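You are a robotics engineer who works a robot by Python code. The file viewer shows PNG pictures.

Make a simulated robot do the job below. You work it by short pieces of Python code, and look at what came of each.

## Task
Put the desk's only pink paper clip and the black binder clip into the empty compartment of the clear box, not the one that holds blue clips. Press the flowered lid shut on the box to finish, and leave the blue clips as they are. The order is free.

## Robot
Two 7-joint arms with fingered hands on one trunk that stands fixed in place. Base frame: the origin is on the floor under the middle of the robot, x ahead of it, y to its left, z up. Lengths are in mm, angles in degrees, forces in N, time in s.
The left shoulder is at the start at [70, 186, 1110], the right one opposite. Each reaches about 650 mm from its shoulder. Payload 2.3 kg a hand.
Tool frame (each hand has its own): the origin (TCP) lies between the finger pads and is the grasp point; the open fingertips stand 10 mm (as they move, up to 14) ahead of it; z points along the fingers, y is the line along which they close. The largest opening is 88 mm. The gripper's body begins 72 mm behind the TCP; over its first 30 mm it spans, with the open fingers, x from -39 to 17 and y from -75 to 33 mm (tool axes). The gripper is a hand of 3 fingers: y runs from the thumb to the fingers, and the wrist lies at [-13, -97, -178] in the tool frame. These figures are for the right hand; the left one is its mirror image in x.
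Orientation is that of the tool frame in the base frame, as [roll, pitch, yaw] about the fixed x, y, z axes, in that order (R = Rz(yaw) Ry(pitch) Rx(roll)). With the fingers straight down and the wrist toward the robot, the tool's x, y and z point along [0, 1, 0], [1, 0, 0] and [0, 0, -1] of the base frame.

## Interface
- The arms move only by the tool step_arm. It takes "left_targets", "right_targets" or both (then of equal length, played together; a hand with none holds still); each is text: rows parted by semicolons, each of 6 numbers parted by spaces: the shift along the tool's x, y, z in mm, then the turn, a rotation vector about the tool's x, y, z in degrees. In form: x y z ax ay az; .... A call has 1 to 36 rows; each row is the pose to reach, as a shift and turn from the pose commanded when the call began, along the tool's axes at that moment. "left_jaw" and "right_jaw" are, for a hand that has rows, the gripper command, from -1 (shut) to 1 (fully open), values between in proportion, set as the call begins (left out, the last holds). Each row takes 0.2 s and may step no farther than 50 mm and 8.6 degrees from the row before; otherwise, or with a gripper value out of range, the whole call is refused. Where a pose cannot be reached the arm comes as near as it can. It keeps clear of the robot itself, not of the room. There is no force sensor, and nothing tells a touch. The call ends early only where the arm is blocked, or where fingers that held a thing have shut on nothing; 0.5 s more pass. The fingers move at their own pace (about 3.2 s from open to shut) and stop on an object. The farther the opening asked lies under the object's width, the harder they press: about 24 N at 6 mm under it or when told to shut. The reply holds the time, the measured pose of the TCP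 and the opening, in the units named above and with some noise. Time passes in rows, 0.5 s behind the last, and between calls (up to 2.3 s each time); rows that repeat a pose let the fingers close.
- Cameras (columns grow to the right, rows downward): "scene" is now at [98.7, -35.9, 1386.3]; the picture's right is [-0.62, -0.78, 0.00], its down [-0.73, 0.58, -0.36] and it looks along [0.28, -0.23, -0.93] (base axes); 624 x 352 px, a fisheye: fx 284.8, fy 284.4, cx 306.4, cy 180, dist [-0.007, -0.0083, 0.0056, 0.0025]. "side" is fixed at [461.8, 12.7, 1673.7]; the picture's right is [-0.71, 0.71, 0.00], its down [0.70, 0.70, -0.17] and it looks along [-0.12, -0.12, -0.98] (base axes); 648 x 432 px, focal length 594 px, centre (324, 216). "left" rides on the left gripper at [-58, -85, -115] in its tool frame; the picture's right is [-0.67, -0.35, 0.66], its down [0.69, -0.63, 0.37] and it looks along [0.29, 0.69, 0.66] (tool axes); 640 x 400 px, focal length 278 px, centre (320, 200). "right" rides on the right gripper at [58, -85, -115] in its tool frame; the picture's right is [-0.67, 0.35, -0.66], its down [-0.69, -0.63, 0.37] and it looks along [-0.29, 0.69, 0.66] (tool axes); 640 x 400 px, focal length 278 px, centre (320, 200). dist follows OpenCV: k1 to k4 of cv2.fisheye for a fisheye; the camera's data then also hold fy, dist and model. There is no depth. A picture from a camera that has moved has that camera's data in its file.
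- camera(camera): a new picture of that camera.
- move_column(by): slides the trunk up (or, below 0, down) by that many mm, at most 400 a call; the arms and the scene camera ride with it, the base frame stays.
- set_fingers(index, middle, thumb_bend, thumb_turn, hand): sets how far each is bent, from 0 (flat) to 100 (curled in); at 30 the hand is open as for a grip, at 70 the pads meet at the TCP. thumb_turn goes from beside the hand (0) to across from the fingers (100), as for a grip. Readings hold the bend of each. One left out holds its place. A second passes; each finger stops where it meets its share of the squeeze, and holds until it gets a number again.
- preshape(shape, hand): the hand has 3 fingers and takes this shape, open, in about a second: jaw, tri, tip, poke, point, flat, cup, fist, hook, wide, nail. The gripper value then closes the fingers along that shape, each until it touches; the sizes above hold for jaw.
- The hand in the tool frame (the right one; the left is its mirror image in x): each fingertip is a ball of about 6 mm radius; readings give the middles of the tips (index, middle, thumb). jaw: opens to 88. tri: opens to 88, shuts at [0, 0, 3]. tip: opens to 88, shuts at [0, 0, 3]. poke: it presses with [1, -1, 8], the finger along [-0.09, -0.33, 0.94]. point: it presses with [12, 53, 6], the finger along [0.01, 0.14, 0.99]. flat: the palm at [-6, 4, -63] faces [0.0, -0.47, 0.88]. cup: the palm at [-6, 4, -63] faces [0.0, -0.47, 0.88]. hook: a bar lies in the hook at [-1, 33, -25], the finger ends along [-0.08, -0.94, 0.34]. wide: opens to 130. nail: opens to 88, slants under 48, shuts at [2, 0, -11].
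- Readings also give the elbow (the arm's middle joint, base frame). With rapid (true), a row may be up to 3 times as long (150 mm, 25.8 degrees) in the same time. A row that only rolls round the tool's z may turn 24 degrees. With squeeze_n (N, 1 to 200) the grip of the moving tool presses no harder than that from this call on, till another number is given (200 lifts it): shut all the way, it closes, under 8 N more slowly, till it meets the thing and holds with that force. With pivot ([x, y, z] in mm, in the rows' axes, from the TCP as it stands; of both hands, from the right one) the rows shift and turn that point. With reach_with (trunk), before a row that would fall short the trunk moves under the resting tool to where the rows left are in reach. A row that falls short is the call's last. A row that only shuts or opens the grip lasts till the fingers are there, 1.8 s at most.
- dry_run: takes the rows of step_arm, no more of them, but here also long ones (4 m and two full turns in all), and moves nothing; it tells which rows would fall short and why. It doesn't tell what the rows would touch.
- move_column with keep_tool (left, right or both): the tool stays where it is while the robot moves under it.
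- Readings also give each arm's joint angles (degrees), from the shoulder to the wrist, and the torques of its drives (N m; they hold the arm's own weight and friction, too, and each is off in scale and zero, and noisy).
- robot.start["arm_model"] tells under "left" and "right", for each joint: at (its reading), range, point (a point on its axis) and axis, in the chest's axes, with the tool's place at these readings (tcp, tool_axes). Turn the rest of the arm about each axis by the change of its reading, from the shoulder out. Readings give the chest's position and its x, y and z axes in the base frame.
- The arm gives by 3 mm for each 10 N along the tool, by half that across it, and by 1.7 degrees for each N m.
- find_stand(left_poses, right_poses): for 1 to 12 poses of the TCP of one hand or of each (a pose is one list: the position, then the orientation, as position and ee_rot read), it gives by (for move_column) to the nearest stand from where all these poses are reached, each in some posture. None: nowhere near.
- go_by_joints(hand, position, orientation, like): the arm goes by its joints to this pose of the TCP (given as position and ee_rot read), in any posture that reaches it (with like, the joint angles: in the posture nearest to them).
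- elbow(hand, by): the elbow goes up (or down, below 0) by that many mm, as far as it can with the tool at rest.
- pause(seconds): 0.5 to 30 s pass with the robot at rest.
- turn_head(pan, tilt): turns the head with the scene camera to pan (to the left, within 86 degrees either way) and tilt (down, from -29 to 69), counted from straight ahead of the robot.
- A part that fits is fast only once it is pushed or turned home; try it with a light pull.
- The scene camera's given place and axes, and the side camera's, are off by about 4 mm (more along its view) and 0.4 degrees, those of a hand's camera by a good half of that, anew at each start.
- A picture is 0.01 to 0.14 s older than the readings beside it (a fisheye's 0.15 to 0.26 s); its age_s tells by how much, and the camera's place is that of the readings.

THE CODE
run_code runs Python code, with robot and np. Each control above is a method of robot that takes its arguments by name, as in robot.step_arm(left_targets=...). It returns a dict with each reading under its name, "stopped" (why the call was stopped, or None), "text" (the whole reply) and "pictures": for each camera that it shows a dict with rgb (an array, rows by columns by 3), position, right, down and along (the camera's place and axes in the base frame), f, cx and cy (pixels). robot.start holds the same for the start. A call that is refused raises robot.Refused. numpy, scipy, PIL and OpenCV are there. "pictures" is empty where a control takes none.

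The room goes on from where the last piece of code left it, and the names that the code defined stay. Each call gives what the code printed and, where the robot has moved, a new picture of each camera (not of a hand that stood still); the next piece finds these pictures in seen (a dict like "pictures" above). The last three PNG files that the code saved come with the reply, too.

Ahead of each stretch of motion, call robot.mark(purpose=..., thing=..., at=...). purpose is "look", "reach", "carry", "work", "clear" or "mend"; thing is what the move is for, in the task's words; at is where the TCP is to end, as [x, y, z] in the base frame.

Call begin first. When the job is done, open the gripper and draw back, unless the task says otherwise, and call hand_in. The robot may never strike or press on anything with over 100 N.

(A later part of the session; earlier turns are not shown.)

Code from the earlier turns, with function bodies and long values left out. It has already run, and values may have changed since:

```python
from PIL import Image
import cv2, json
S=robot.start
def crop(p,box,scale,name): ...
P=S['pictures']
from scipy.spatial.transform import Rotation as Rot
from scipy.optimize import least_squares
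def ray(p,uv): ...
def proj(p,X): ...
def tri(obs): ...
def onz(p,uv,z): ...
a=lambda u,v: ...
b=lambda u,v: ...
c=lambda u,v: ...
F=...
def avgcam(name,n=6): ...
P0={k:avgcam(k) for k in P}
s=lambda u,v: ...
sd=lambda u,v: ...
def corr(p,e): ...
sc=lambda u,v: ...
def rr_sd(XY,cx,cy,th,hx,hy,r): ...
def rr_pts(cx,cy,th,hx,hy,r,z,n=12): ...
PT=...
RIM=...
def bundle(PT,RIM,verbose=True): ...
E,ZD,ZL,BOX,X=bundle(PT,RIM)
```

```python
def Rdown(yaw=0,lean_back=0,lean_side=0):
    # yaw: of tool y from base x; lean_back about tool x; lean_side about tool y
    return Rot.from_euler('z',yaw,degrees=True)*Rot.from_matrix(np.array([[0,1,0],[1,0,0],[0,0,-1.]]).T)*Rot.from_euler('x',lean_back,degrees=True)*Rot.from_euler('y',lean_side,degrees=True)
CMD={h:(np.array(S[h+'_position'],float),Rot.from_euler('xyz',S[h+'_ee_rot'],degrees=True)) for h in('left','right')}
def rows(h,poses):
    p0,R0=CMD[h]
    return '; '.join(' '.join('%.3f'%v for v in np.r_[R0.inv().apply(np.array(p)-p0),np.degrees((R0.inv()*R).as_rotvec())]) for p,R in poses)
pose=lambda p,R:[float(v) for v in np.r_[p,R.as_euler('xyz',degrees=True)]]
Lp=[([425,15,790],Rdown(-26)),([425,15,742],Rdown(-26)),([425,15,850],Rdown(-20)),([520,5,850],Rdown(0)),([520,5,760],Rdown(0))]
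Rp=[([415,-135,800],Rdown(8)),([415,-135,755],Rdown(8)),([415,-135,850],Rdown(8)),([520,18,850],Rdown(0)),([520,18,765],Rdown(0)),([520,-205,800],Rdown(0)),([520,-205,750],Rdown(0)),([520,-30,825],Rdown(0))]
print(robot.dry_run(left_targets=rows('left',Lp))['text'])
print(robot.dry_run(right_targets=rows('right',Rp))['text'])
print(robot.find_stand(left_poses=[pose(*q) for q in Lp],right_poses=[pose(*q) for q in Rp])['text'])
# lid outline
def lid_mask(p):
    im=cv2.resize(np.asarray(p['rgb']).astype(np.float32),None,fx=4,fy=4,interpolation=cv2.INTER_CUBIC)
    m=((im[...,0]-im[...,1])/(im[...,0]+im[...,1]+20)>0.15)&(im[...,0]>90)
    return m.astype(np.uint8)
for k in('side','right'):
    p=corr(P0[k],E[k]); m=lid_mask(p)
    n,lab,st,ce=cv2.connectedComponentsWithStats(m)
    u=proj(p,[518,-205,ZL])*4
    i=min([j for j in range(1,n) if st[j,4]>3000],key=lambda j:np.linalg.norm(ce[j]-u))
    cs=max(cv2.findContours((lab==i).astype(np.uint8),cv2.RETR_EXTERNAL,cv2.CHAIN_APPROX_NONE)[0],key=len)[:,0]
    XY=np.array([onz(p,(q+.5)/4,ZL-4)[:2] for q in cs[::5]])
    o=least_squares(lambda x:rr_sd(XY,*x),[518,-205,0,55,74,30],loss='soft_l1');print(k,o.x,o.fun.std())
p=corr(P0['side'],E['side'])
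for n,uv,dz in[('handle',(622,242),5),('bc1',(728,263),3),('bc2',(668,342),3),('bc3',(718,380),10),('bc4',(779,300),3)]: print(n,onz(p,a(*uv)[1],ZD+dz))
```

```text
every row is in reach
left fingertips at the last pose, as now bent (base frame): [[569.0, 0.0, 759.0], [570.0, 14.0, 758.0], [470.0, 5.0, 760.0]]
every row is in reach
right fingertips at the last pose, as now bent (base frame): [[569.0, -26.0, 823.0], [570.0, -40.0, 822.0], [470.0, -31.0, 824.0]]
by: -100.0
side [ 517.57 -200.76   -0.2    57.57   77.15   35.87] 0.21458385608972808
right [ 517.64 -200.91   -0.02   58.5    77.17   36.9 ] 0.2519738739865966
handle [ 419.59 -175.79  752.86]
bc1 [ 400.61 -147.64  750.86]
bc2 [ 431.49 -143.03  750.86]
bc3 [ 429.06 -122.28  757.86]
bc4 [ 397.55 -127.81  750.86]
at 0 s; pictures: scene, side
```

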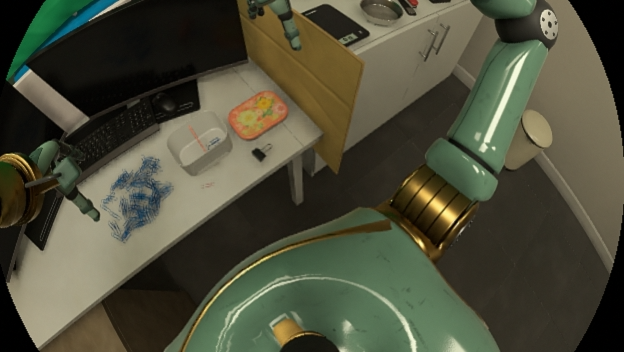

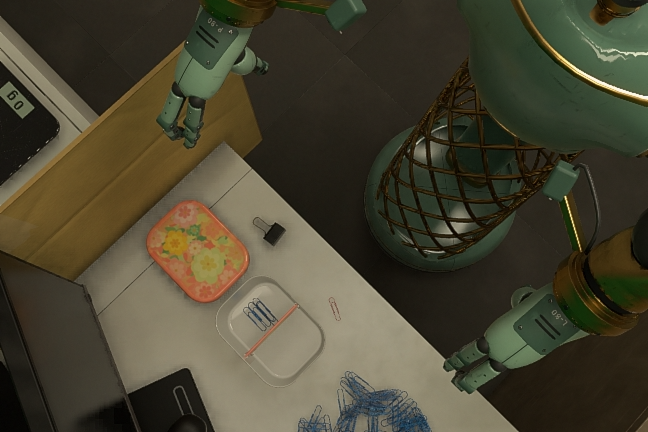

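```python
from scipy.interpolate import PchipInterpolator
LAST=dict(S)
def meas(h,r=None):
    r=r or LAST
    return np.array(r[h+'_position'],float),Rot.from_euler('xyz',r[h+'_ee_rot'],degrees=True)
def upd(r):
    LAST.update({k:v for k,v in r.items() if k!='pictures'}); return r
def show(h):
    print(h,*[f"{k}={LAST[h+'_'+k]}" for k in('position','ee_rot','grip_width','bend','fingertips','joint torques','elbow')],sep='\n  '); print('  stopped',LAST['stopped'],'t',LAST['time'],'chest',LAST['chest position'])
def sync(*hs):
    for h in hs: CMD[h]=meas(h)
def path(h,wps,n=None,v=30,w=5):
    W=[CMD[h]]+[(np.array(p,float),R) for p,R in wps]; R0=W[0][1]
    Y=np.array([np.r_[p,np.degrees((R0.inv()*R).as_rotvec())] for p,R in W])
    d=np.diff(Y,axis=0); L=np.maximum(np.maximum(np.linalg.norm(d[:,:3],axis=1)/v,np.linalg.norm(d[:,3:],axis=1)/w),1e-3)
    t=np.r_[0,np.cumsum(L)]; f=PchipInterpolator(t,Y)
    n=n or max(2,int(np.ceil(t[-1]*1.35)))
    u=np.arange(1,n+1)/n; u=0.3*u+0.7*(3*u**2-2*u**3)
    return [(y[:3],R0*Rot.from_rotvec(np.radians(y[3:]))) for y in f(u*t[-1])]
def go(left=None,right=None,**kw):
    if left: kw['left_targets']=rows('left',left)
    if right: kw['right_targets']=rows('right',right)
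    r=upd(robot.step_arm(**kw))
    for h,q in(('left',left),('right',right)):
        if q: CMD[h]=(np.array(q[-1][0],float),q[-1][1]); show(h)
    if r['stopped']: print(r['text'])
    return r
jaw=lambda w,full=88:2*w/full-1
robot.mark(purpose='reach',thing='pink paper clip (left hand) and black binder clip (right hand)',at=[415,20,860])
r=upd(robot.move_column(by=-100)); print(r['text'])
r=upd(robot.preshape(shape='nail',hand='left')); show('left')
P1={k:dict(avgcam(k,3),name=k) for k in P}
sync('left','right')
r=go(left=path('left',[([415,20,860],Rdown(-25))],n=13),right=path('right',[([410,-160,900],Rdown(8))],n=13),left_jaw=jaw(28),right_jaw=jaw(52))
```

```text
time: 1.8
left_position: [356.0, 130.5, 1012.0]
left_ee_rot: [-179.9, -0.2, 90.0]
left_grip_width: 87.6
left_shape: jaw
left_bend: [30.0, 30.0, 30.0, 97.0]
left_fingertips: [[-4.5, 48.8, 2.0], [8.8, 50.2, 3.1], [0.4, -49.9, 1.3]]
left_joint angles: [156.9, 43.0, 63.1, 119.1, 106.4, 75.2, -111.2]
left_joint torques: [3.33, -0.39, 1.1, -1.31, -0.39, -0.29, 0.09]
left_elbow: [150.2, 324.4, 1173.2]
right_position: [381.5, -198.8, 1034.7]
right_ee_rot: [-179.8, -0.1, 90.1]
right_grip_width: 87.6
right_shape: jaw
right_bend: [30.0, 30.0, 30.0, 97.0]
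right_fingertips: [[5.1, 48.8, 2.3], [-8.5, 50.3, 3.3], [0.1, -50.1, 1.0]]
right_joint angles: [163.0, 50.4, 52.2, 108.9, 108.6, 75.3, -131.4]
right_joint torques: [2.84, -1.25, 1.88, -1.29, -0.18, -0.38, 0.09]
right_elbow: [133.3, -353.5, 1158.3]
trunk travel left (down, up): [-568.0, 272.0]
chest position: [3.6, -0.7, 1009.1]
chest axes: [[1.0, 0.0, -0.0032], [0.0, 1.0, 0.0005], [0.0032, -0.0005, 1.0]]
head pan, tilt: [-38.5, 68.8]
left
  position=[356.4, 129.8, 1013.1]
  ee_rot=[-179.8, -0.2, 90.0]
  grip_width=87.9
  bend=[31.0, 90.0, 30.0, 97.0]
  fingertips=[[0.0, 49.5, 1.7], [7.6, -2.7, -36.1], [0.4, -49.9, 1.3]]
  joint torques=[3.43, -0.75, 1.29, -1.61, -0.32, -0.21, 0.02]
  elbow=[150.2, 324.4, 1173.2]
  stopped None t 2.7 chest [3.7, -0.7, 1009.1]
left
  position=[413.1, 21.5, 860.1]
  ee_rot=[179.6, 0.1, 65.2]
  grip_width=28.8
  bend=[68.0, 93.0, 50.0, 100.0]
  fingertips=[[-1.1, 19.8, -11.0], [7.8, -3.1, -40.1], [-0.7, -20.6, -10.7]]
  joint torques=[6.54, 0.61, 1.64, -0.76, -0.25, -0.13, 0.08]
  elbow=[256.8, 253.6, 1124.9]
  stopped None t 6.3 chest [4.1, -1.3, 1011.7]
right
  position=[409.0, -159.6, 899.6]
  ee_rot=[179.8, -0.2, 97.9]
  grip_width=51.4
  bend=[46.0, 47.0, 47.0, 99.0]
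  fingertips=[[4.5, 31.7, 3.2], [-8.9, 31.4, 2.9], [0.0, -33.3, 3.3]]
  joint torques=[4.0, -1.47, 2.51, -0.75, -0.15, -0.14, 0.07]
  elbow=[188.7, -350.3, 1120.1]
  stopped None t 6.3 chest [4.1, -1.3, 1011.7]
at 6 s; pictures: scene, right, left, side
```

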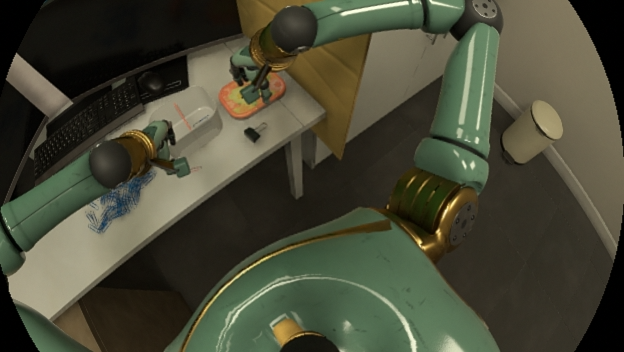

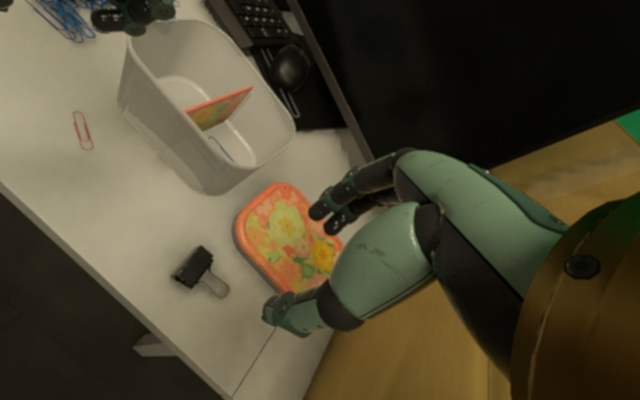

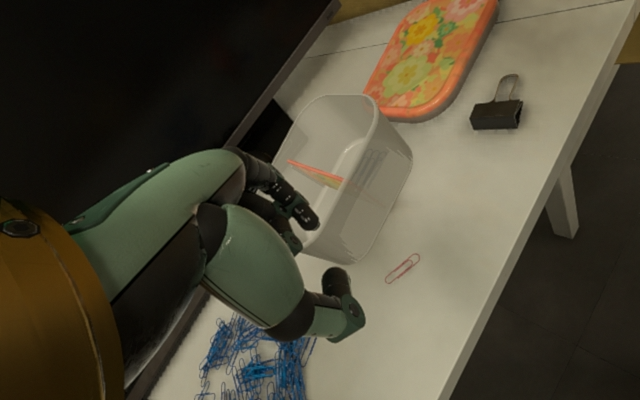

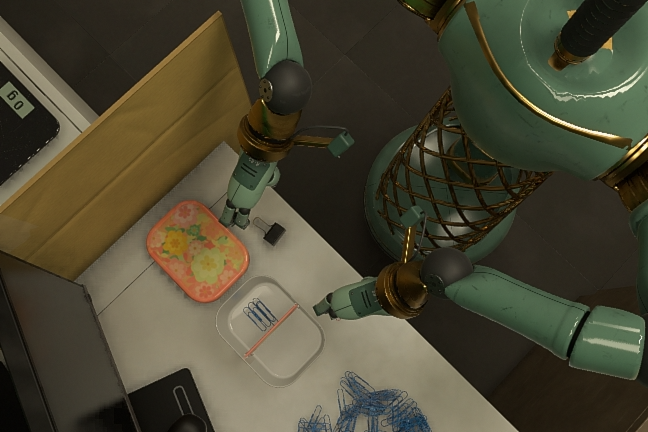

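```python
P2={k:dict(avgcam(k,5),name=k) for k in P}
crop(P2['left'],(260,0,540,300),4,'a.png')
crop(P2['right'],(50,0,350,310),4,'b.png')
crop(P2['side'],(280,250,420,370),8,'c.png')
def avgpose(h,n=8):
    rs=[robot.camera(camera=h) for _ in range(n)]
    return rs
rs=avgpose('left',2); print(rs[0].keys(), rs[0]['text'])
```

```text
dict_keys(['stopped', 'text', 'taken', 'pictures']) taken
at 6 s; pictures: a.png, b.png, c.png
```

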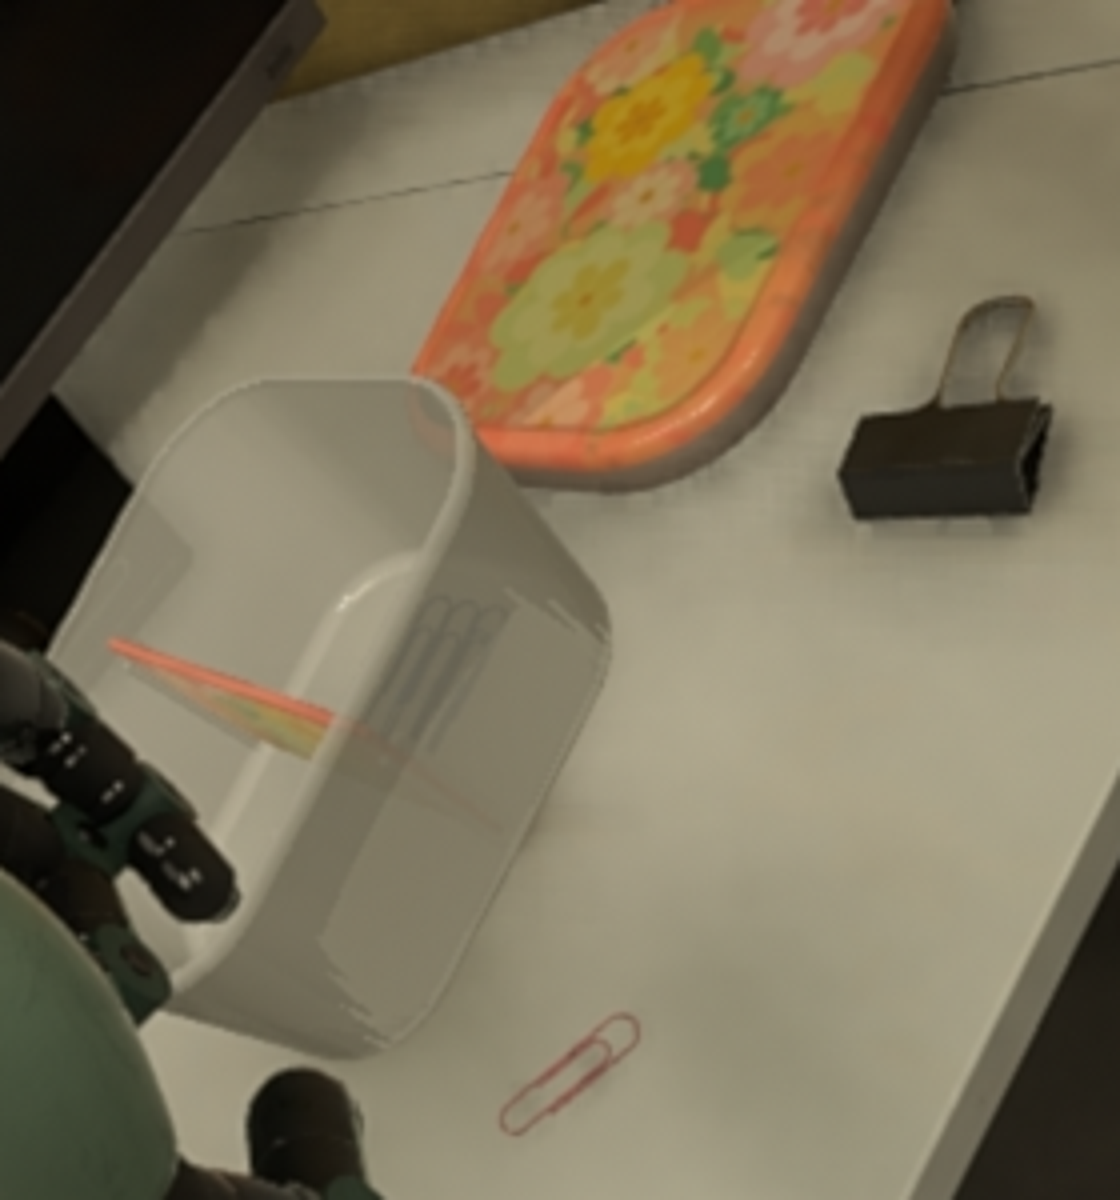

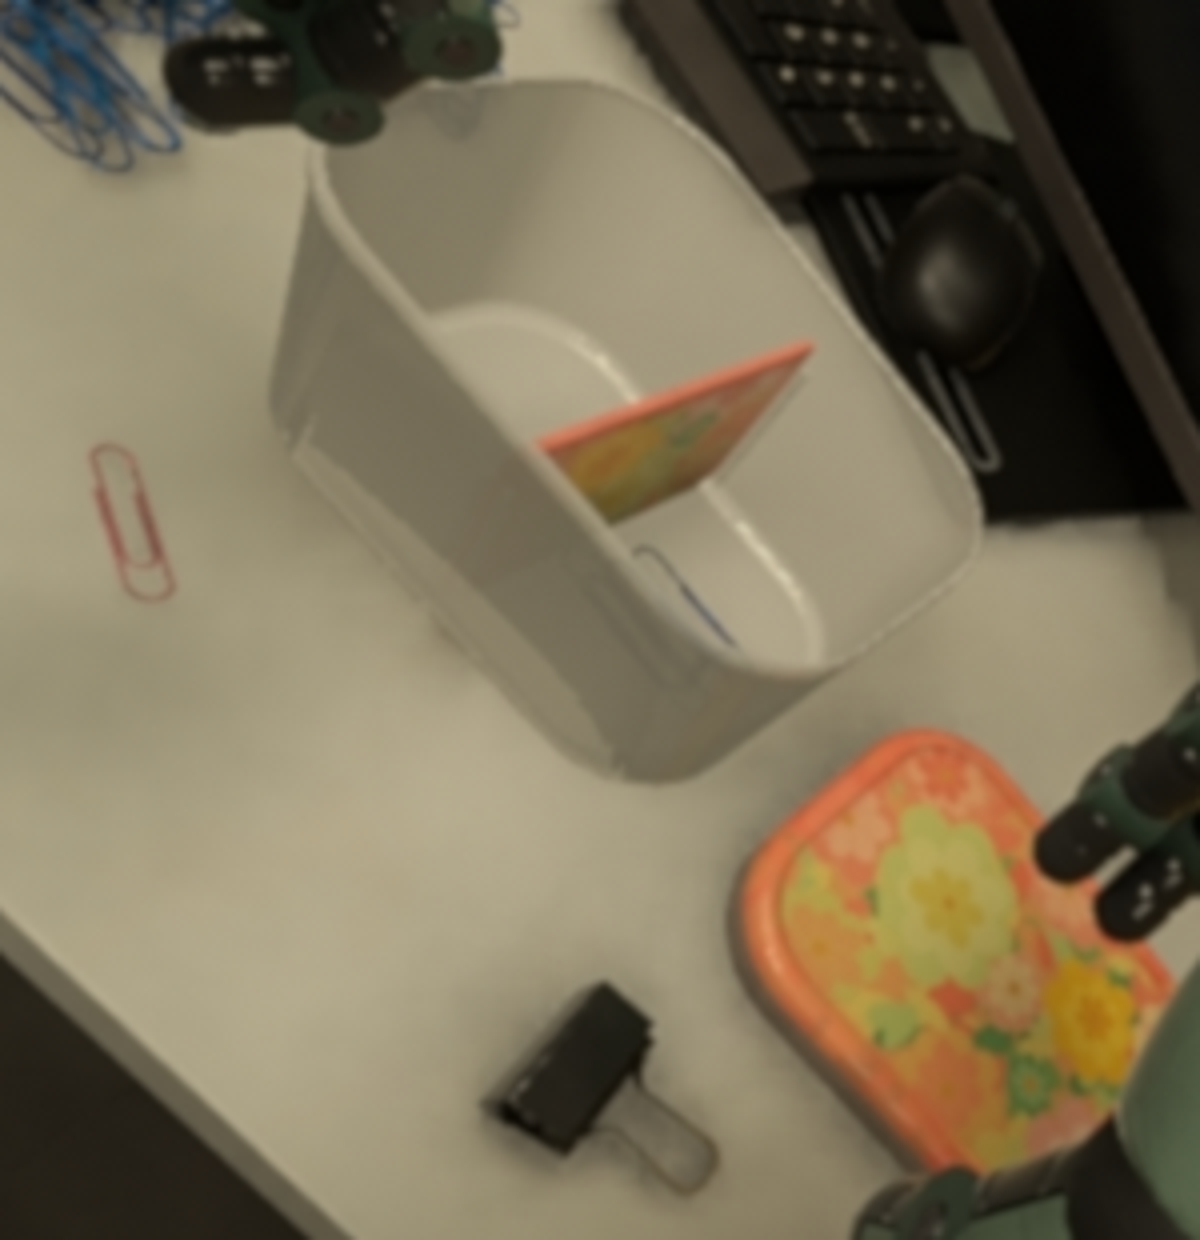

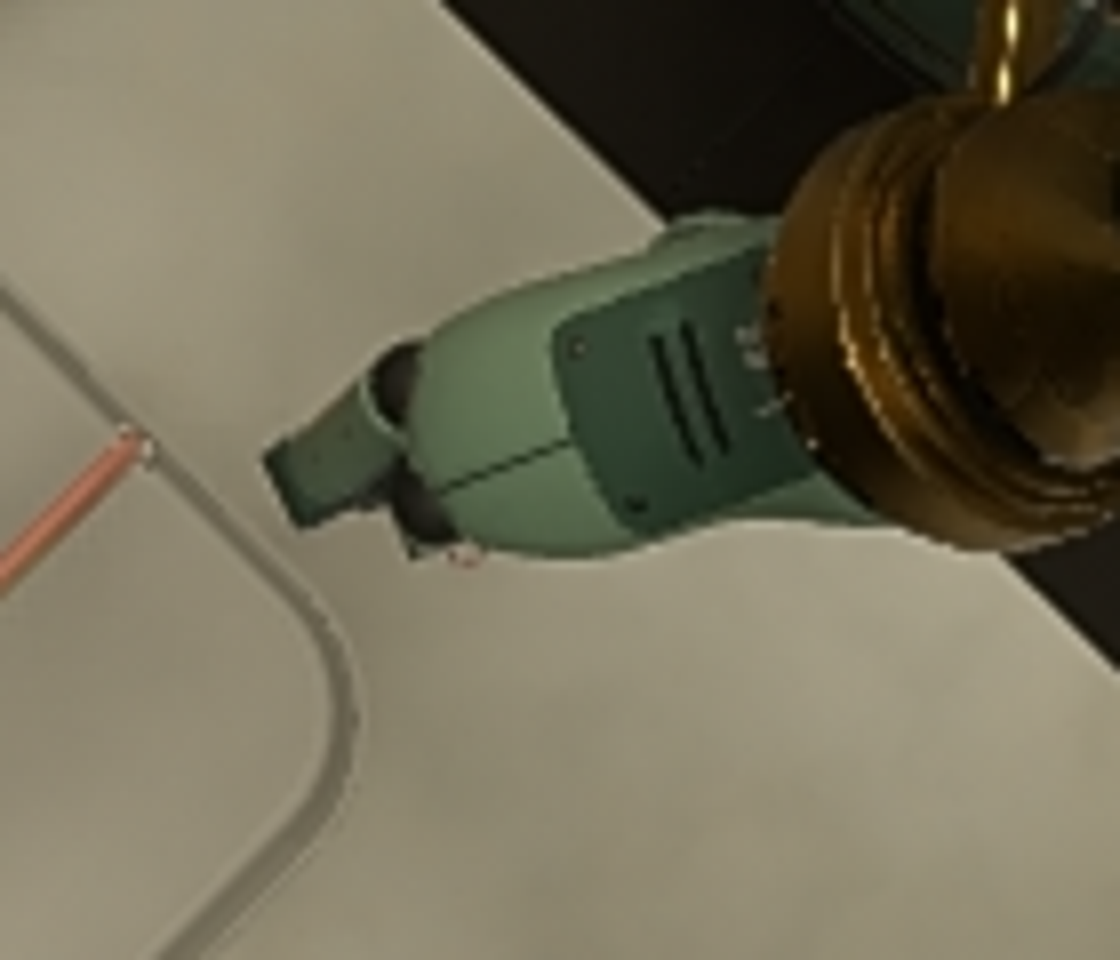

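```python
l2=lambda u,v:(P2['left'],np.array([260+u/4,v/4])); r2=lambda u,v:(P2['right'],np.array([50+u/4,v/4])); s2=lambda u,v:(P2['side'],np.array([280+u/8,250+v/8]))
add={'pinkL':[l2(507,1131),r2(108,446)],'pinkR':[l2(633,1017),r2(155,599)],
'green':[l2(586,299),r2(948,904)],'yellow':[l2(640,118),r2(1093,1020)],'white':[l2(649,194),r2(1015,993)],
'f1':[l2(462,371),r2(944,778)],'f2':[l2(518,227)],'f3':[l2(631,46)],'f5':[l2(695,356),r2(820,945)],'divfar':[l2(110,643),r2(812,347)]}
for k,v in add.items(): PT[k]=(PT[k][0],PT[k][1],PT[k][2]+v)
PT['bcTopFar']=(None,0,[l2(838,474),r2(604,983),a(718,380),b(596,833),c(1005,660)])
PT['handle']=(None,0,[l2(1005,298),r2(708,1180),a(622,242),b(712,970)])
RIM+= [l2(*u) for u in[(60,630),(130,500),(190,420),(260,379),(340,376),(420,377),(462,405),(476,450),(445,550),(390,655),(320,785),(250,915),(200,980)]]
RIM+= [r2(*u) for u in[(309,165),(330,228),(420,335),(530,460),(640,590),(720,660),(800,677),(880,640),(960,575),(982,520),(950,440),(850,310),(740,175),(660,103),(570,79),(470,85)]]
E,ZD,ZL,BOX,X=bundle(PT,RIM)
C=lambda p:corr(p,E[p['name']])
T=lambda *obs:tri([(C(p),uv) for p,uv in obs])
pl,Rl=meas('left')
tool=lambda x:Rl.inv().apply(x-pl)
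for z in(885,895,905):
    print(z,[tool(onz(C(P2['side']),s2(*u)[1],z)) for u in[(261,458),(301,528),(411,560),(392,505)]])
print('tips proj',[((proj(C(P2['left']),pl+Rl.apply(t))-[260,0])*4, (proj(C(P2['right']),pl+Rl.apply(t))-[50,0])*4) for t in LAST['left_fingertips']])
for u in[(342,117),(455,45),(500,40)]:
    o,d=ray(C(P2['right']),r2(*u)[1]); o=tool(o); d=Rl.inv().apply(d); print(u,[o+d*(xx-o[0])/d[0] for xx in(-8,-11,-14)])
```

```text
{'scene': array([ 0.04,  0.46,  0.5 ,  0.05, -0.1 , -0.13]), 'side': array([ 1.6 , -4.3 ,  2.48,  0.03,  0.19,  0.  ]), 'left': array([ 1.62, -3.59,  1.19, -0.16,  0.18, -0.18]), 'right': array([ 1.27, -0.54,  1.06, -0.13, -0.13, -0.02])}
desk,lid z [750.23 764.2 ] [1.56 1.39]
box [516.22 -32.27   0.25  54.89  72.6   31.61 827.01] [1.08 1.08 0.34 0.26 0.28 0.84 1.38]
rms 1.2516978466569944
pinkL [437.85  27.52 750.72] [[0.1, -0.1], [-0.1, 0.6], [0.7, 0.5], [-0.8, -0.7], [-0.1, -0.5]]
pinkR [422.54  -6.31 750.92] [[-0.5, 0.6], [0.3, -0.1], [-0.0, -0.2], [0.6, 0.6], [-0.0, 0.0]]
pink [430.19  10.7  750.86] [[-0.2, 0.3], [0.0, 0.1], [0.0, 0.3], [0.4, -0.1]]
green [ 519.03 -173.75  764.22] [[0.2, 0.3], [-0.1, -0.1], [-0.3, -0.1], [0.4, -0.0], [0.3, -0.0], [0.2, 0.2]]
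yellow [ 532.84 -233.    764.24] [[-0.1, 0.3], [-0.2, 0.1], [-0.3, -0.0], [-0.3, 0.0], [0.5, 0.1], [0.3, 0.3]]
white [ 516.7  -206.07  764.17] [[-0.3, 0.0], [-0.2, 0.1], [0.5, -0.4], [-0.6, 0.3], [-0.0, 0.1], [-0.1, -0.4]]
f1 [ 550.49 -147.22  764.2 ] [[0.2, -0.1], [-0.1, 0.6], [0.6, -0.1], [-1.7, 3.3], [0.8, 0.3]]
f2 [ 559.17 -201.38  764.1 ] [[0.6, -0.1], [0.0, -0.8], [0.2, -0.3], [-0.2, -0.3]]
f3 [ 551.05 -261.62  764.21] [[0.4, 0.2], [0.6, 0.8], [-0.9, -0.0], [0.3, -0.2]]
f4 [ 490.17 -258.09  764.2 ] [[0.0, 0.3], [-0.1, 0.4], [-0.1, -0.3]]
f5 [ 477.62 -155.76  764.23] [[0.1, 0.5], [-0.2, -0.0], [-0.7, 0.8], [0.2, -0.4], [0.4, 0.7]]
pad [647.21 -84.05 755.02] [[-0.6, -0.5], [-0.5, -0.2], [-0.2, 0.3], [-0.1, -0.2]]
divfar [567.08 -31.73 814.75] [[0.1, -0.2], [-0.0, 0.3], [-0.5, -0.2], [0.4, 0.2], [0.3, -0.3]]
seam [ 365.24 -240.09  750.22] [[0.4, -0.5], [0.3, 0.4], [0.3, -0.7]]
bcTopFar [ 429.49 -125.36  764.67] [[0.2, 0.6], [-0.4, -0.5], [-1.2, -0.6], [-0.0, -0.6], [0.4, -1.9]]
handle [ 420.82 -176.92  752.46] [[0.5, -0.1], [0.2, 0.1], [-0.3, 1.0], [-0.4, -0.7]]
[ 0.01 -0.43 -0.61 -0.49 -0.74 -0.82 -1.85 -2.67 -2.93 -3.23 -1.37 -1.   -0.31  0.3   0.58 -0.97 -1.1  -0.93 -0.71 -1.64  0.01  0.67  0.15  0.44
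 -0.23 -0.41 -1.71 -2.46 -0.64 -0.28  0.79  0.91  1.16 -0.4  -1.68 -2.11 -0.97 -0.54 -1.08  0.58 -0.58  0.83  0.09  1.36  0.87 -0.31 -0.02 -0.47
  0.43  0.28  0.95  1.42 -0.94  1.98  1.67 -0.02 -0.17  0.12 -0.11 -0.17  0.95  2.38  2.28  1.71  1.21  2.13 -0.    0.68  0.71  0.43  0.96  1.2
  0.12 -0.05 -0.98  0.31  1.89  2.3   0.62  1.79 -0.37 -0.08]
885 [array([-13.19,  50.1 , -24.53]), array([ -0.3 ,  47.85, -24.57]), array([ 10.75,  32.78, -24.69]), array([  1.37,  32.61, -24.68])]
895 [array([-12.93,  50.11, -34.53]), array([ -0.21,  47.89, -34.57]), array([ 10.71,  33.01, -34.69]), array([  1.44,  32.84, -34.67])]
905 [array([-12.67,  50.11, -44.53]), array([ -0.11,  47.92, -44.57]), array([ 10.66,  33.23, -44.69]), array([  1.52,  33.06, -44.67])]
tips proj [(array([166.57, 906.07]), array([201.88,  46.23])), (array([  -5.68, 1023.64]), array([ -51.91, -316.21])), (array([ 272.92, 1153.31]), array([-245.62,  -75.4 ]))]
(342, 117) [array([ -8.  ,  34.94, -11.4 ]), array([-11.  ,  33.7 , -14.14]), array([-14.  ,  32.47, -16.88])]
(455, 45) [array([ -8.  ,  46.02, -28.88]), array([-11.  ,  44.57, -31.29]), array([-14.  ,  43.12, -33.69])]
(500, 40) [array([ -8.  ,  51.36, -31.96]), array([-11.  ,  49.8 , -34.31]), array([-14.  ,  48.25, -36.65])]
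at 6 s; pictures: none, as the robot has not moved
```

```python
HC={}
for h in('left','right'):
    p_,R_=meas(h,S); q=P[h]
    M=np.stack([q['right'],q['down'],q['along']],1)
    print(h,R_.inv().apply(q['position']-p_),(R_.inv().as_matrix()@M).T.round(4).tolist())
    p_,R_=meas(h); 
    for q in (r['pictures'][h],P2[h],seen[h]):
        M=np.stack([q['right'],q['down'],q['along']],1)
        print(h,q['position'],R_.inv().apply(q['position']-p_),(R_.inv().as_matrix()@M).T.round(4).tolist())
from PIL import ImageDraw
def view(p,box,scale,name,pts=(),circ=(),lines=(),gamma=0.7):
    arr=(255*(np.asarray(p['rgb'])/255.)**gamma).astype(np.uint8)
    im=Image.fromarray(arr).crop(box); im=im.resize((im.width*scale,im.height*scale),Image.BICUBIC); d=ImageDraw.Draw(im)
    f=lambda X:(proj(p,X)-box[:2])*scale
    for X_ in pts:
        u=f(X_); d.ellipse([u[0]-3,u[1]-3,u[0]+3,u[1]+3],fill='cyan')
    for X_,rad in circ:
        v=X_-p['position']; v/=np.linalg.norm(v); e1=np.cross(v,[0,0,1.]); e1/=np.linalg.norm(e1); e2=np.cross(v,e1)
        d.line([tuple(f(X_+rad*(e1*np.cos(t)+e2*np.sin(t)))) for t in np.linspace(0,2*np.pi,40)],fill='yellow')
    for L in lines: d.line([tuple(u) for u in f(np.array(L))],fill='lime')
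    im.save(name)
view(P2['left'],(250,160,390,350),6,'a.png',circ=[(pl+Rl.apply(t),6) for t in LAST['left_fingertips']],gamma=.5)
pr,Rr=meas('right')
view(P2['right'],(240,160,390,350),6,'b.png',circ=[(pr+Rr.apply(t),6) for t in LAST['right_fingertips']],gamma=.5)
```

```text
left [ -57.6  -86.  -113.7] [[-0.6696, -0.3484, 0.6559], [0.6865, -0.6274, 0.3676], [0.2833, 0.6964, 0.6594]]
Traceback (most recent call last):
  File "code9", line 8, in <module>
    for q in (r['pictures'][h],P2[h],seen[h]):
              ~~~~~~~~~~~~~^^^
KeyError: 'left'
at 6 s; pictures: none, as the robot has not moved
```

```python
for h in('left','right'):
    p_,R_=meas(h,S); q=P[h]
    M=np.stack([q['right'],q['down'],q['along']],1)
    print(h,R_.inv().apply(q['position']-p_),(R_.inv().as_matrix()@M).T.round(4).tolist())
    p_,R_=meas(h); 
    for q in (P2[h],seen[h]):
        M=np.stack([q['right'],q['down'],q['along']],1)
        print(h,q['position'],R_.inv().apply(q['position']-p_),(R_.inv().as_matrix()@M).T.round(4).tolist())
from PIL import ImageDraw
def view(p,box,scale,name,pts=(),circ=(),lines=(),gamma=0.7):
    arr=(255*(np.asarray(p['rgb'])/255.)**gamma).astype(np.uint8)
    im=Image.fromarray(arr).crop(box); im=im.resize((im.width*scale,im.height*scale),Image.BICUBIC); d=ImageDraw.Draw(im)
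    f=lambda X:(proj(p,X)-box[:2])*scale
    for X_ in pts:
        u=f(X_); d.ellipse([u[0]-3,u[1]-3,u[0]+3,u[1]+3],fill='cyan')
    for X_,rad in circ:
        v=X_-p['position']; v/=np.linalg.norm(v); e1=np.cross(v,[0,0,1.]); e1/=np.linalg.norm(e1); e2=np.cross(v,e1)
        d.line([tuple(f(X_+rad*(e1*np.cos(t)+e2*np.sin(t)))) for t in np.linspace(0,2*np.pi,40)],fill='yellow')
    for L in lines: d.line([tuple(u) for u in f(np.array(L))],fill='lime')
    im.save(name)
view(P2['left'],(250,160,390,350),6,'a.png',circ=[(pl+Rl.apply(t),6) for t in LAST['left_fingertips']],gamma=.5)
pr,Rr=meas('right')
view(P2['right'],(240,160,390,350),6,'b.png',circ=[(pr+Rr.apply(t),6) for t in LAST['right_fingertips']],gamma=.5)
```

```text
left [ -57.6  -86.  -113.7] [[-0.6696, -0.3484, 0.6559], [0.6865, -0.6274, 0.3676], [0.2833, 0.6964, 0.6594]]
left [310.7   3.8 973.3] [ -59.22  -84.74 -113.69] [[-0.6686, -0.3505, 0.6558], [0.6872, -0.6281, 0.3649], [0.2841, 0.6948, 0.6608]]
left [310.7   3.8 973.3] [ -59.22  -84.74 -113.69] [[-0.6686, -0.3505, 0.6558], [0.6872, -0.6281, 0.3649], [0.2841, 0.6948, 0.6608]]
right [  57.75  -85.6  -114.8 ] [[-0.6696, 0.3462, -0.6572], [-0.6851, -0.6296, 0.3663], [-0.2869, 0.6955, 0.6588]]
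right [ 315.  -114.  1013.9] [  58.49  -86.44 -114.4 ] [[-0.6686, 0.3497, -0.6562], [-0.687, -0.6281, 0.3654], [-0.2842, 0.6952, 0.6601]]
right [ 315.  -114.  1013.9] [  58.49  -86.44 -114.4 ] [[-0.6686, 0.3497, -0.6562], [-0.687, -0.6281, 0.3654], [-0.2842, 0.6952, 0.6601]]
at 6 s; pictures: a.png, b.png
```

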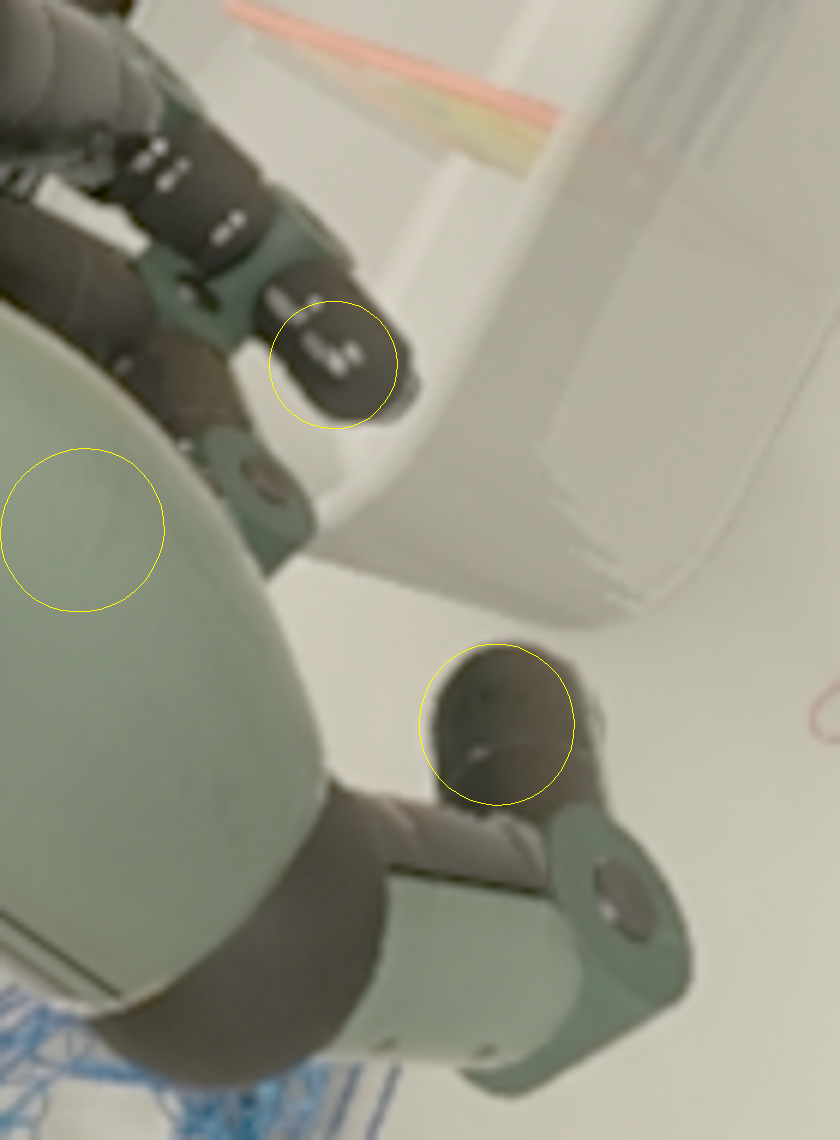

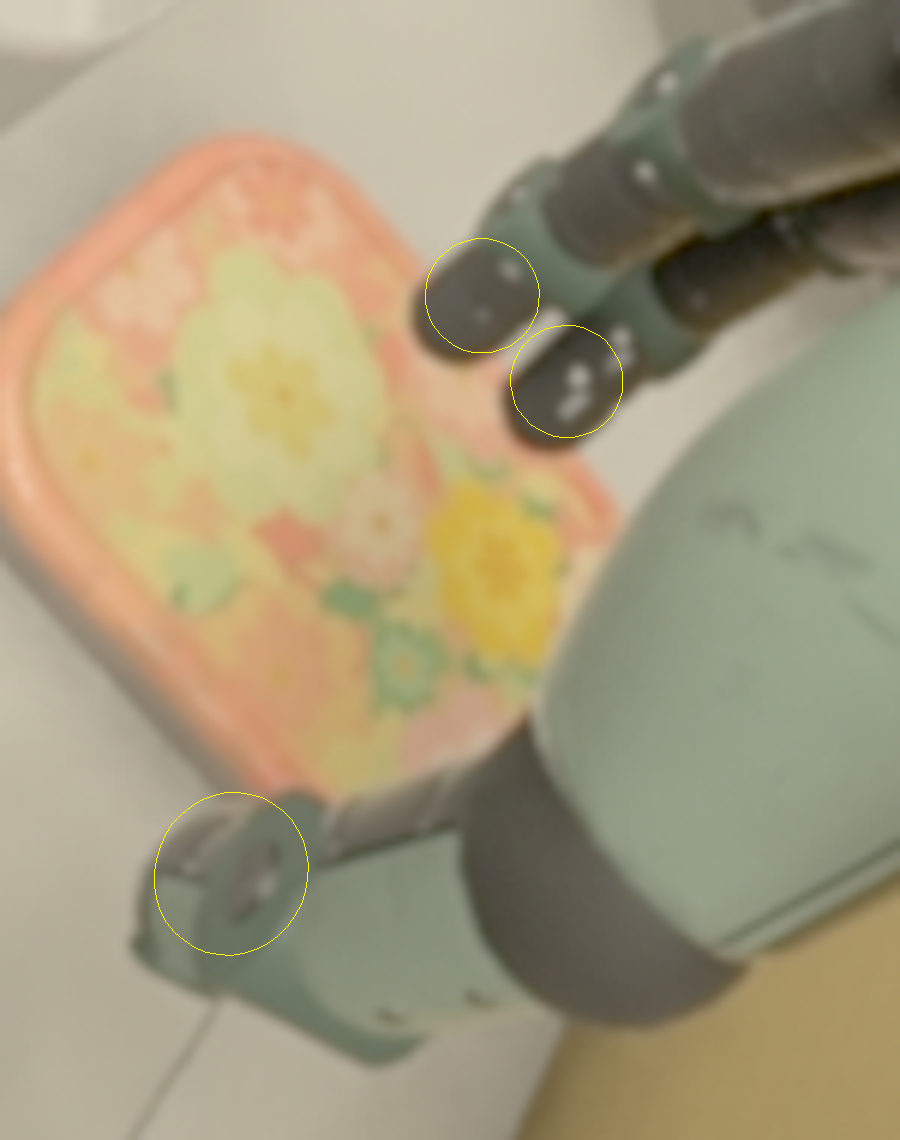

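```python
Ml=np.array([[-0.669,-0.349,0.656],[0.6866,-0.628,0.366],[0.2844,0.6955,0.660]]).T
Mr=np.array([[-0.669,0.349,-0.656],[-0.6866,-0.628,0.366],[-0.2844,0.6955,0.660]]).T
HC={'left':(np.array([-58.2,-85.3,-114.6]),Rot.from_matrix(Ml)),'right':(np.array([58.2,-85.3,-114.6]),Rot.from_matrix(Mr))}
def tcp_of(q):
    t,Rc=HC[q['name']]; R_=Rot.from_matrix(np.stack([q['right'],q['down'],q['along']],1))*Rc.inv()
    return q['position']-R_.apply(t),R_
for h in('left','right'): print(tcp_of(P2[h])[0],tcp_of(P2[h])[1].as_euler('xyz',degrees=True))
def W(q,t):
    p_,R_=tcp_of(q); return p_+R_.apply(t)
lt=LAST['left_fingertips']; rt=LAST['right_fingertips']
FIX=[(W(P2['left'],lt[0]),P2['left'],np.array([250+353/6,160+360/6])),(W(P2['left'],lt[2]),P2['left'],np.array([250+510/6,160+720/6])),
(W(P2['right'],rt[0]),P2['right'],np.array([240+469/6,160+308/6])),(W(P2['right'],rt[1]),P2['right'],np.array([240+558/6,160+396/6])),
(W(P2['left'],lt[0]),*r2(217,78))]
PT['f1']=('lid',0,[o for o in PT['f1'][2] if o[0] is not P2['left']])
def bundle(PT,RIM,FIX,verbose=True,ps=(0.4,0.05)):
    cams=['scene','side','left','right']; names=list(PT)
    pics={}
    for p in [o[0] for n in names for o in PT[n][2]]+[o[0] for o in RIM]+[o[1] for o in FIX]:
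        if p['name'] in('left','right'): pics.setdefault(id(p),len(pics))
    n0=33+3*len(names)
    x0=np.r_[np.zeros(24),750,764,517,-31,0,55,73,31,826,np.concatenate([tri(PT[n][2])[0] for n in names]),np.zeros(6*len(pics))]
    sig={'scene':[2.5,2.5,4,.3,.3,.3],'side':[2.5,2.5,4,.3,.3,.3],'left':[1.4,1.4,2.2,.2,.2,.2],'right':[1.4,1.4,2.2,.2,.2,.2]}
    def EE(x,p):
        e=x[6*cams.index(p['name']):][:6]
        return e+x[n0+6*pics[id(p)]:][:6] if id(p) in pics else e
    def res(x):
        r=[x[6*i:6*i+6]/sig[k] for i,k in enumerate(cams)]+[x[n0:]/np.tile(np.repeat(ps,3),len(pics))]
        cache={}
        def cc(p):
            if id(p) not in cache: cache[id(p)]=corr(p,EE(x,p))
            return cache[id(p)]
        Z={'desk':x[24],'lid':x[25]}
        for i,n in enumerate(names):
            X=x[33+3*i:36+3*i]; pl,dz,ob=PT[n]
            if pl: r.append([(X[2]-Z[pl]-dz)/0.2])
            for p,uv in ob: r.append((proj(cc(p),X)-uv)/(0.4 if pl else 0.8))
        for X,p,uv in FIX: r.append((proj(cc(p),X)-uv)/1.3)
        XY=np.array([onz(cc(p),uv,x[32])[:2] for p,uv in RIM])
        r.append(rr_sd(XY,*x[26:32])/1.5)
        return np.concatenate(r)
    o=least_squares(res,x0,loss='soft_l1',f_scale=2); x=o.x
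    sdv=np.sqrt(np.diag(np.linalg.inv(o.jac.T@o.jac)))
    E={k:x[6*i:6*i+6] for i,k in enumerate(cams)}
    X={n:x[33+3*i:36+3*i] for i,n in enumerate(names)}
    if verbose:
        print(E); print(x[n0:].reshape(-1,6)); print('desk,lid z',x[24:26],sdv[24:26]); print('box',x[26:33],sdv[26:33]); print('rms',np.sqrt(np.mean(o.fun**2)))
        for n in names: print(n,X[n],[np.round(proj(corr(p,EE(x,p)),X[n])-uv,1).tolist() for p,uv in PT[n][2]])
        print([np.round(proj(corr(p,EE(x,p)),X_)-uv,1).tolist() for X_,p,uv in FIX])
        print(o.fun[-len(RIM):]*1.5)
    return E,x[24],x[25],x[26:33],X
E,ZD,ZL,BOX,X=bundle(PT,RIM,FIX)
pl,Rl=tcp_of(P2['left'])
print([tool(onz(C(P2['side']),s2(*u)[1],z)) for u,z in[((261,458),892),((301,528),892),((411,560),905),((440,520),935),((480,548),940),((560,558),950),((410,440),935)]])
for u in[(608,650),(560,780),(500,890),(440,995),(385,1048),(340,1058)]: print('box foot L',onz(C(P2['left']),l2(*u)[1],ZD+3))
for u in[(300,465),(400,575),(500,690),(600,775),(660,785)]: print('box foot R',onz(C(P2['right']),r2(*u)[1],ZD+3))
```

```text
[413.07  20.37 859.1 ] [179.68   0.08  65.16]
[ 407.79 -159.49  899.37] [179.83  -0.18  97.92]
{'scene': array([-0.45,  0.85, -0.86, -0.01, -0.18, -0.15]), 'side': array([ 1.75, -1.72, -0.49,  0.08,  0.29,  0.1 ]), 'left': array([-0.49, -1.02,  0.26, -0.04,  0.15, -0.14]), 'right': array([ 0.5 , -1.21, -0.39, -0.02, -0.1 ,  0.08])}
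[[-0.05  0.1  -0.03 -0.01 -0.   -0.01]
 [-0.28 -0.14  0.11 -0.   -0.05 -0.04]
 [ 0.23  0.06 -0.1   0.    0.06  0.03]
 [ 0.09 -0.2   0.02  0.01 -0.    0.01]]
desk,lid z [749.61 764.27] [1.15 1.08]
box [516.87 -29.92   0.12  55.18  72.9   31.89 827.24] [0.91 0.54 0.51 0.36 0.42 1.3  0.96]
rms 0.7641611421980539
pinkL [438.43  30.41 750.1 ] [[0.2, -0.1], [-0.2, 0.4], [0.5, 0.5], [-0.6, -0.8], [-0.0, -0.4]]
pinkR [422.98  -3.63 750.29] [[-0.5, 0.5], [0.2, -0.2], [-0.1, -0.2], [0.8, 0.4], [0.0, 0.0]]
pink [430.69  13.33 750.23] [[-0.2, 0.2], [0.0, 0.0], [-0.0, 0.3], [0.2, -0.0]]
green [ 519.42 -171.9   764.29] [[0.1, 0.2], [-0.0, -0.0], [-0.2, -0.1], [0.4, -0.1], [0.2, 0.0], [0.0, 0.0]]
yellow [ 533.17 -231.34  764.33] [[-0.2, 0.1], [-0.2, 0.2], [-0.2, -0.1], [-0.3, -0.1], [0.4, 0.2], [0.2, 0.2]]
white [ 517.02 -204.32  764.25] [[-0.4, -0.2], [-0.2, 0.2], [0.6, -0.4], [-0.6, 0.2], [-0.2, 0.2], [-0.3, -0.5]]
f1 [ 551.39 -144.77  764.24] [[0.2, 0.2], [-0.2, 0.3], [0.2, 0.1], [0.5, -0.3]]
f2 [ 559.66 -199.6   764.19] [[0.5, -0.2], [0.1, -0.7], [0.3, -0.3], [-0.3, -0.1]]
f3 [ 551.33 -260.07  764.3 ] [[0.3, -0.0], [0.6, 1.0], [-0.7, -0.0], [0.2, 0.1]]
f4 [ 490.4  -256.17  764.28] [[-0.0, 0.3], [-0.1, 0.4], [-0.1, -0.4]]
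f5 [ 477.88 -153.81  764.29] [[0.0, 0.3], [-0.2, 0.0], [-0.6, 0.7], [0.1, -0.5], [0.2, 0.5]]
pad [648.09 -81.84 755.21] [[-0.6, -0.5], [-0.5, -0.2], [-0.1, 0.4], [-0.2, -0.4]]
divfar [567.97 -29.41 814.99] [[0.1, -0.2], [0.1, 0.2], [-0.5, -0.3], [0.5, 0.1], [0.1, -0.3]]
seam [ 365.3  -238.21  749.6 ] [[0.2, -0.5], [0.2, 0.5], [0.2, -0.7]]
bcTopFar [ 429.72 -123.31  764.11] [[0.3, 0.8], [-0.6, -0.7], [-1.3, -0.8], [-0.1, -0.5], [0.5, -1.8]]
handle [ 420.85 -175.18  752.19] [[0.5, -0.2], [0.0, 0.0], [-0.5, 0.8], [-0.3, -0.5]]
[[-1.6, 1.1], [-0.4, 0.8], [0.6, 1.2], [-0.1, 0.7], [0.5, -0.2]]
[-0.03 -0.57 -0.84 -0.71 -0.99 -1.14 -2.22 -3.03 -3.28 -3.52 -1.53 -1.05 -0.33  0.3   0.66 -0.92 -1.09 -0.91 -0.68 -1.62 -0.22  0.44 -0.04  0.16
 -0.61 -0.82 -2.06 -2.74 -0.82 -0.3   0.84  1.07  1.37 -0.26 -1.57 -1.95 -0.77 -0.55 -1.28  0.4  -0.72  0.71 -0.05  1.21  0.75 -0.3   0.07 -0.34
  0.62  0.54  1.21  1.56 -0.84  2.15  1.86  0.16 -0.14  0.1  -0.15 -0.22  0.9   2.32  2.23  1.66  1.18  2.26  0.04  0.75  0.76  0.47  0.98  1.45
  0.48  0.26 -0.74  0.64  2.17  2.61  0.96  2.27 -0.09  0.07]
[array([ -9.24,  49.28, -32.61]), array([  3.58,  47.06, -32.64]), array([ 14.54,  32.38, -45.74]), array([ 10.29,  26.77, -75.76]), array([ 16.37,  22.68, -80.8 ]), array([ 21.87,  12.3 , -90.86]), array([ -2.7 ,  26.84, -75.75])]
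box foot L [470.33 -80.13 752.61]
box foot L [465.55 -46.09 752.61]
box foot L [466.41 -16.39 752.61]
box foot L [467.92  12.18 752.61]
box foot L [474.99  29.78 752.61]
box foot L [485.65  37.93 752.61]
box foot R [466.92  12.24 752.61]
box foot R [466.88 -19.92 752.61]
box foot R [465.94 -54.6  752.61]
box foot R [470.55 -84.74 752.61]
box foot R [481.52 -95.44 752.61]
at 6 s; pictures: none, as the robot has not moved
```

```python
o,d=ray(C(P2['left']),np.array([250+408/6,160+408/6])); o=tool(o); d=Rl.inv().apply(d); print('nail',[o+d*(xx-o[0])/d[0] for xx in(-3,-1,1)])
for h in('left','right'): CMD[h]=tcp_of(P2[h])
robot.mark(purpose='reach',thing='pink paper clip (left hand) and black binder clip (right hand)',at=[423,15,745])
upd(robot.preshape(shape='tip',hand='right'))
r=go(left=path('left',[([415.5,18,795],Rdown(-35)),([422,15.5,752],Rdown(-36))],n=10),right=path('right',[([414,-133,790],Rdown(8.5))],n=10),right_jaw=jaw(50))
P3={k:dict(avgcam(k,5),name=k) for k in P}
for h in('left','right'): print(tcp_of(P3[h])[0],tcp_of(P3[h])[1].as_euler('xyz',degrees=True))
view(C(P3['left']),(230,130,430,350),5,'a.png',pts=[X['pinkL'],X['pinkR']])
view(C(P3['right']),(0,0,400,330),3,'b.png')
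view(C(P3['side']),(280,250,420,370),8,'c.png')
```

```text
nail [array([-3.  , 14.14, -7.19]), array([-1.  , 17.69, -3.3 ]), array([ 1.  , 21.24,  0.59])]
left
  position=[421.8, 18.2, 751.3]
  ee_rot=[180.0, -0.2, 53.9]
  grip_width=28.8
  bend=[68.0, 93.0, 50.0, 100.0]
  fingertips=[[-1.1, 19.8, -11.0], [7.8, -3.1, -40.1], [-0.7, -20.6, -10.7]]
  joint torques=[6.28, 0.47, 1.67, -0.59, -0.15, -0.24, -0.01]
  elbow=[290.0, 247.7, 1050.1]
  stopped None t 9.6 chest [3.2, 0.7, 1010.9]
right
  position=[414.9, -132.6, 789.3]
  ee_rot=[-179.7, 0.2, 98.3]
  grip_width=50.6
  bend=[47.0, 93.0, 48.0, 100.0]
  fingertips=[[0.3, 30.6, 3.8], [-9.1, -3.1, -39.7], [-0.6, -31.3, 2.6]]
  joint torques=[4.13, -0.69, 2.4, -0.66, -0.05, -0.13, -0.01]
  elbow=[239.2, -323.5, 1078.0]
  stopped None t 9.6 chest [3.2, 0.7, 1010.9]
[422.66  19.21 751.22] [179.89  -0.05  53.89]
[ 412.6  -133.32  790.09] [-179.66    0.19   98.32]
at 10 s; pictures: scene, right, left, side, a.png, b.png, c.png
```

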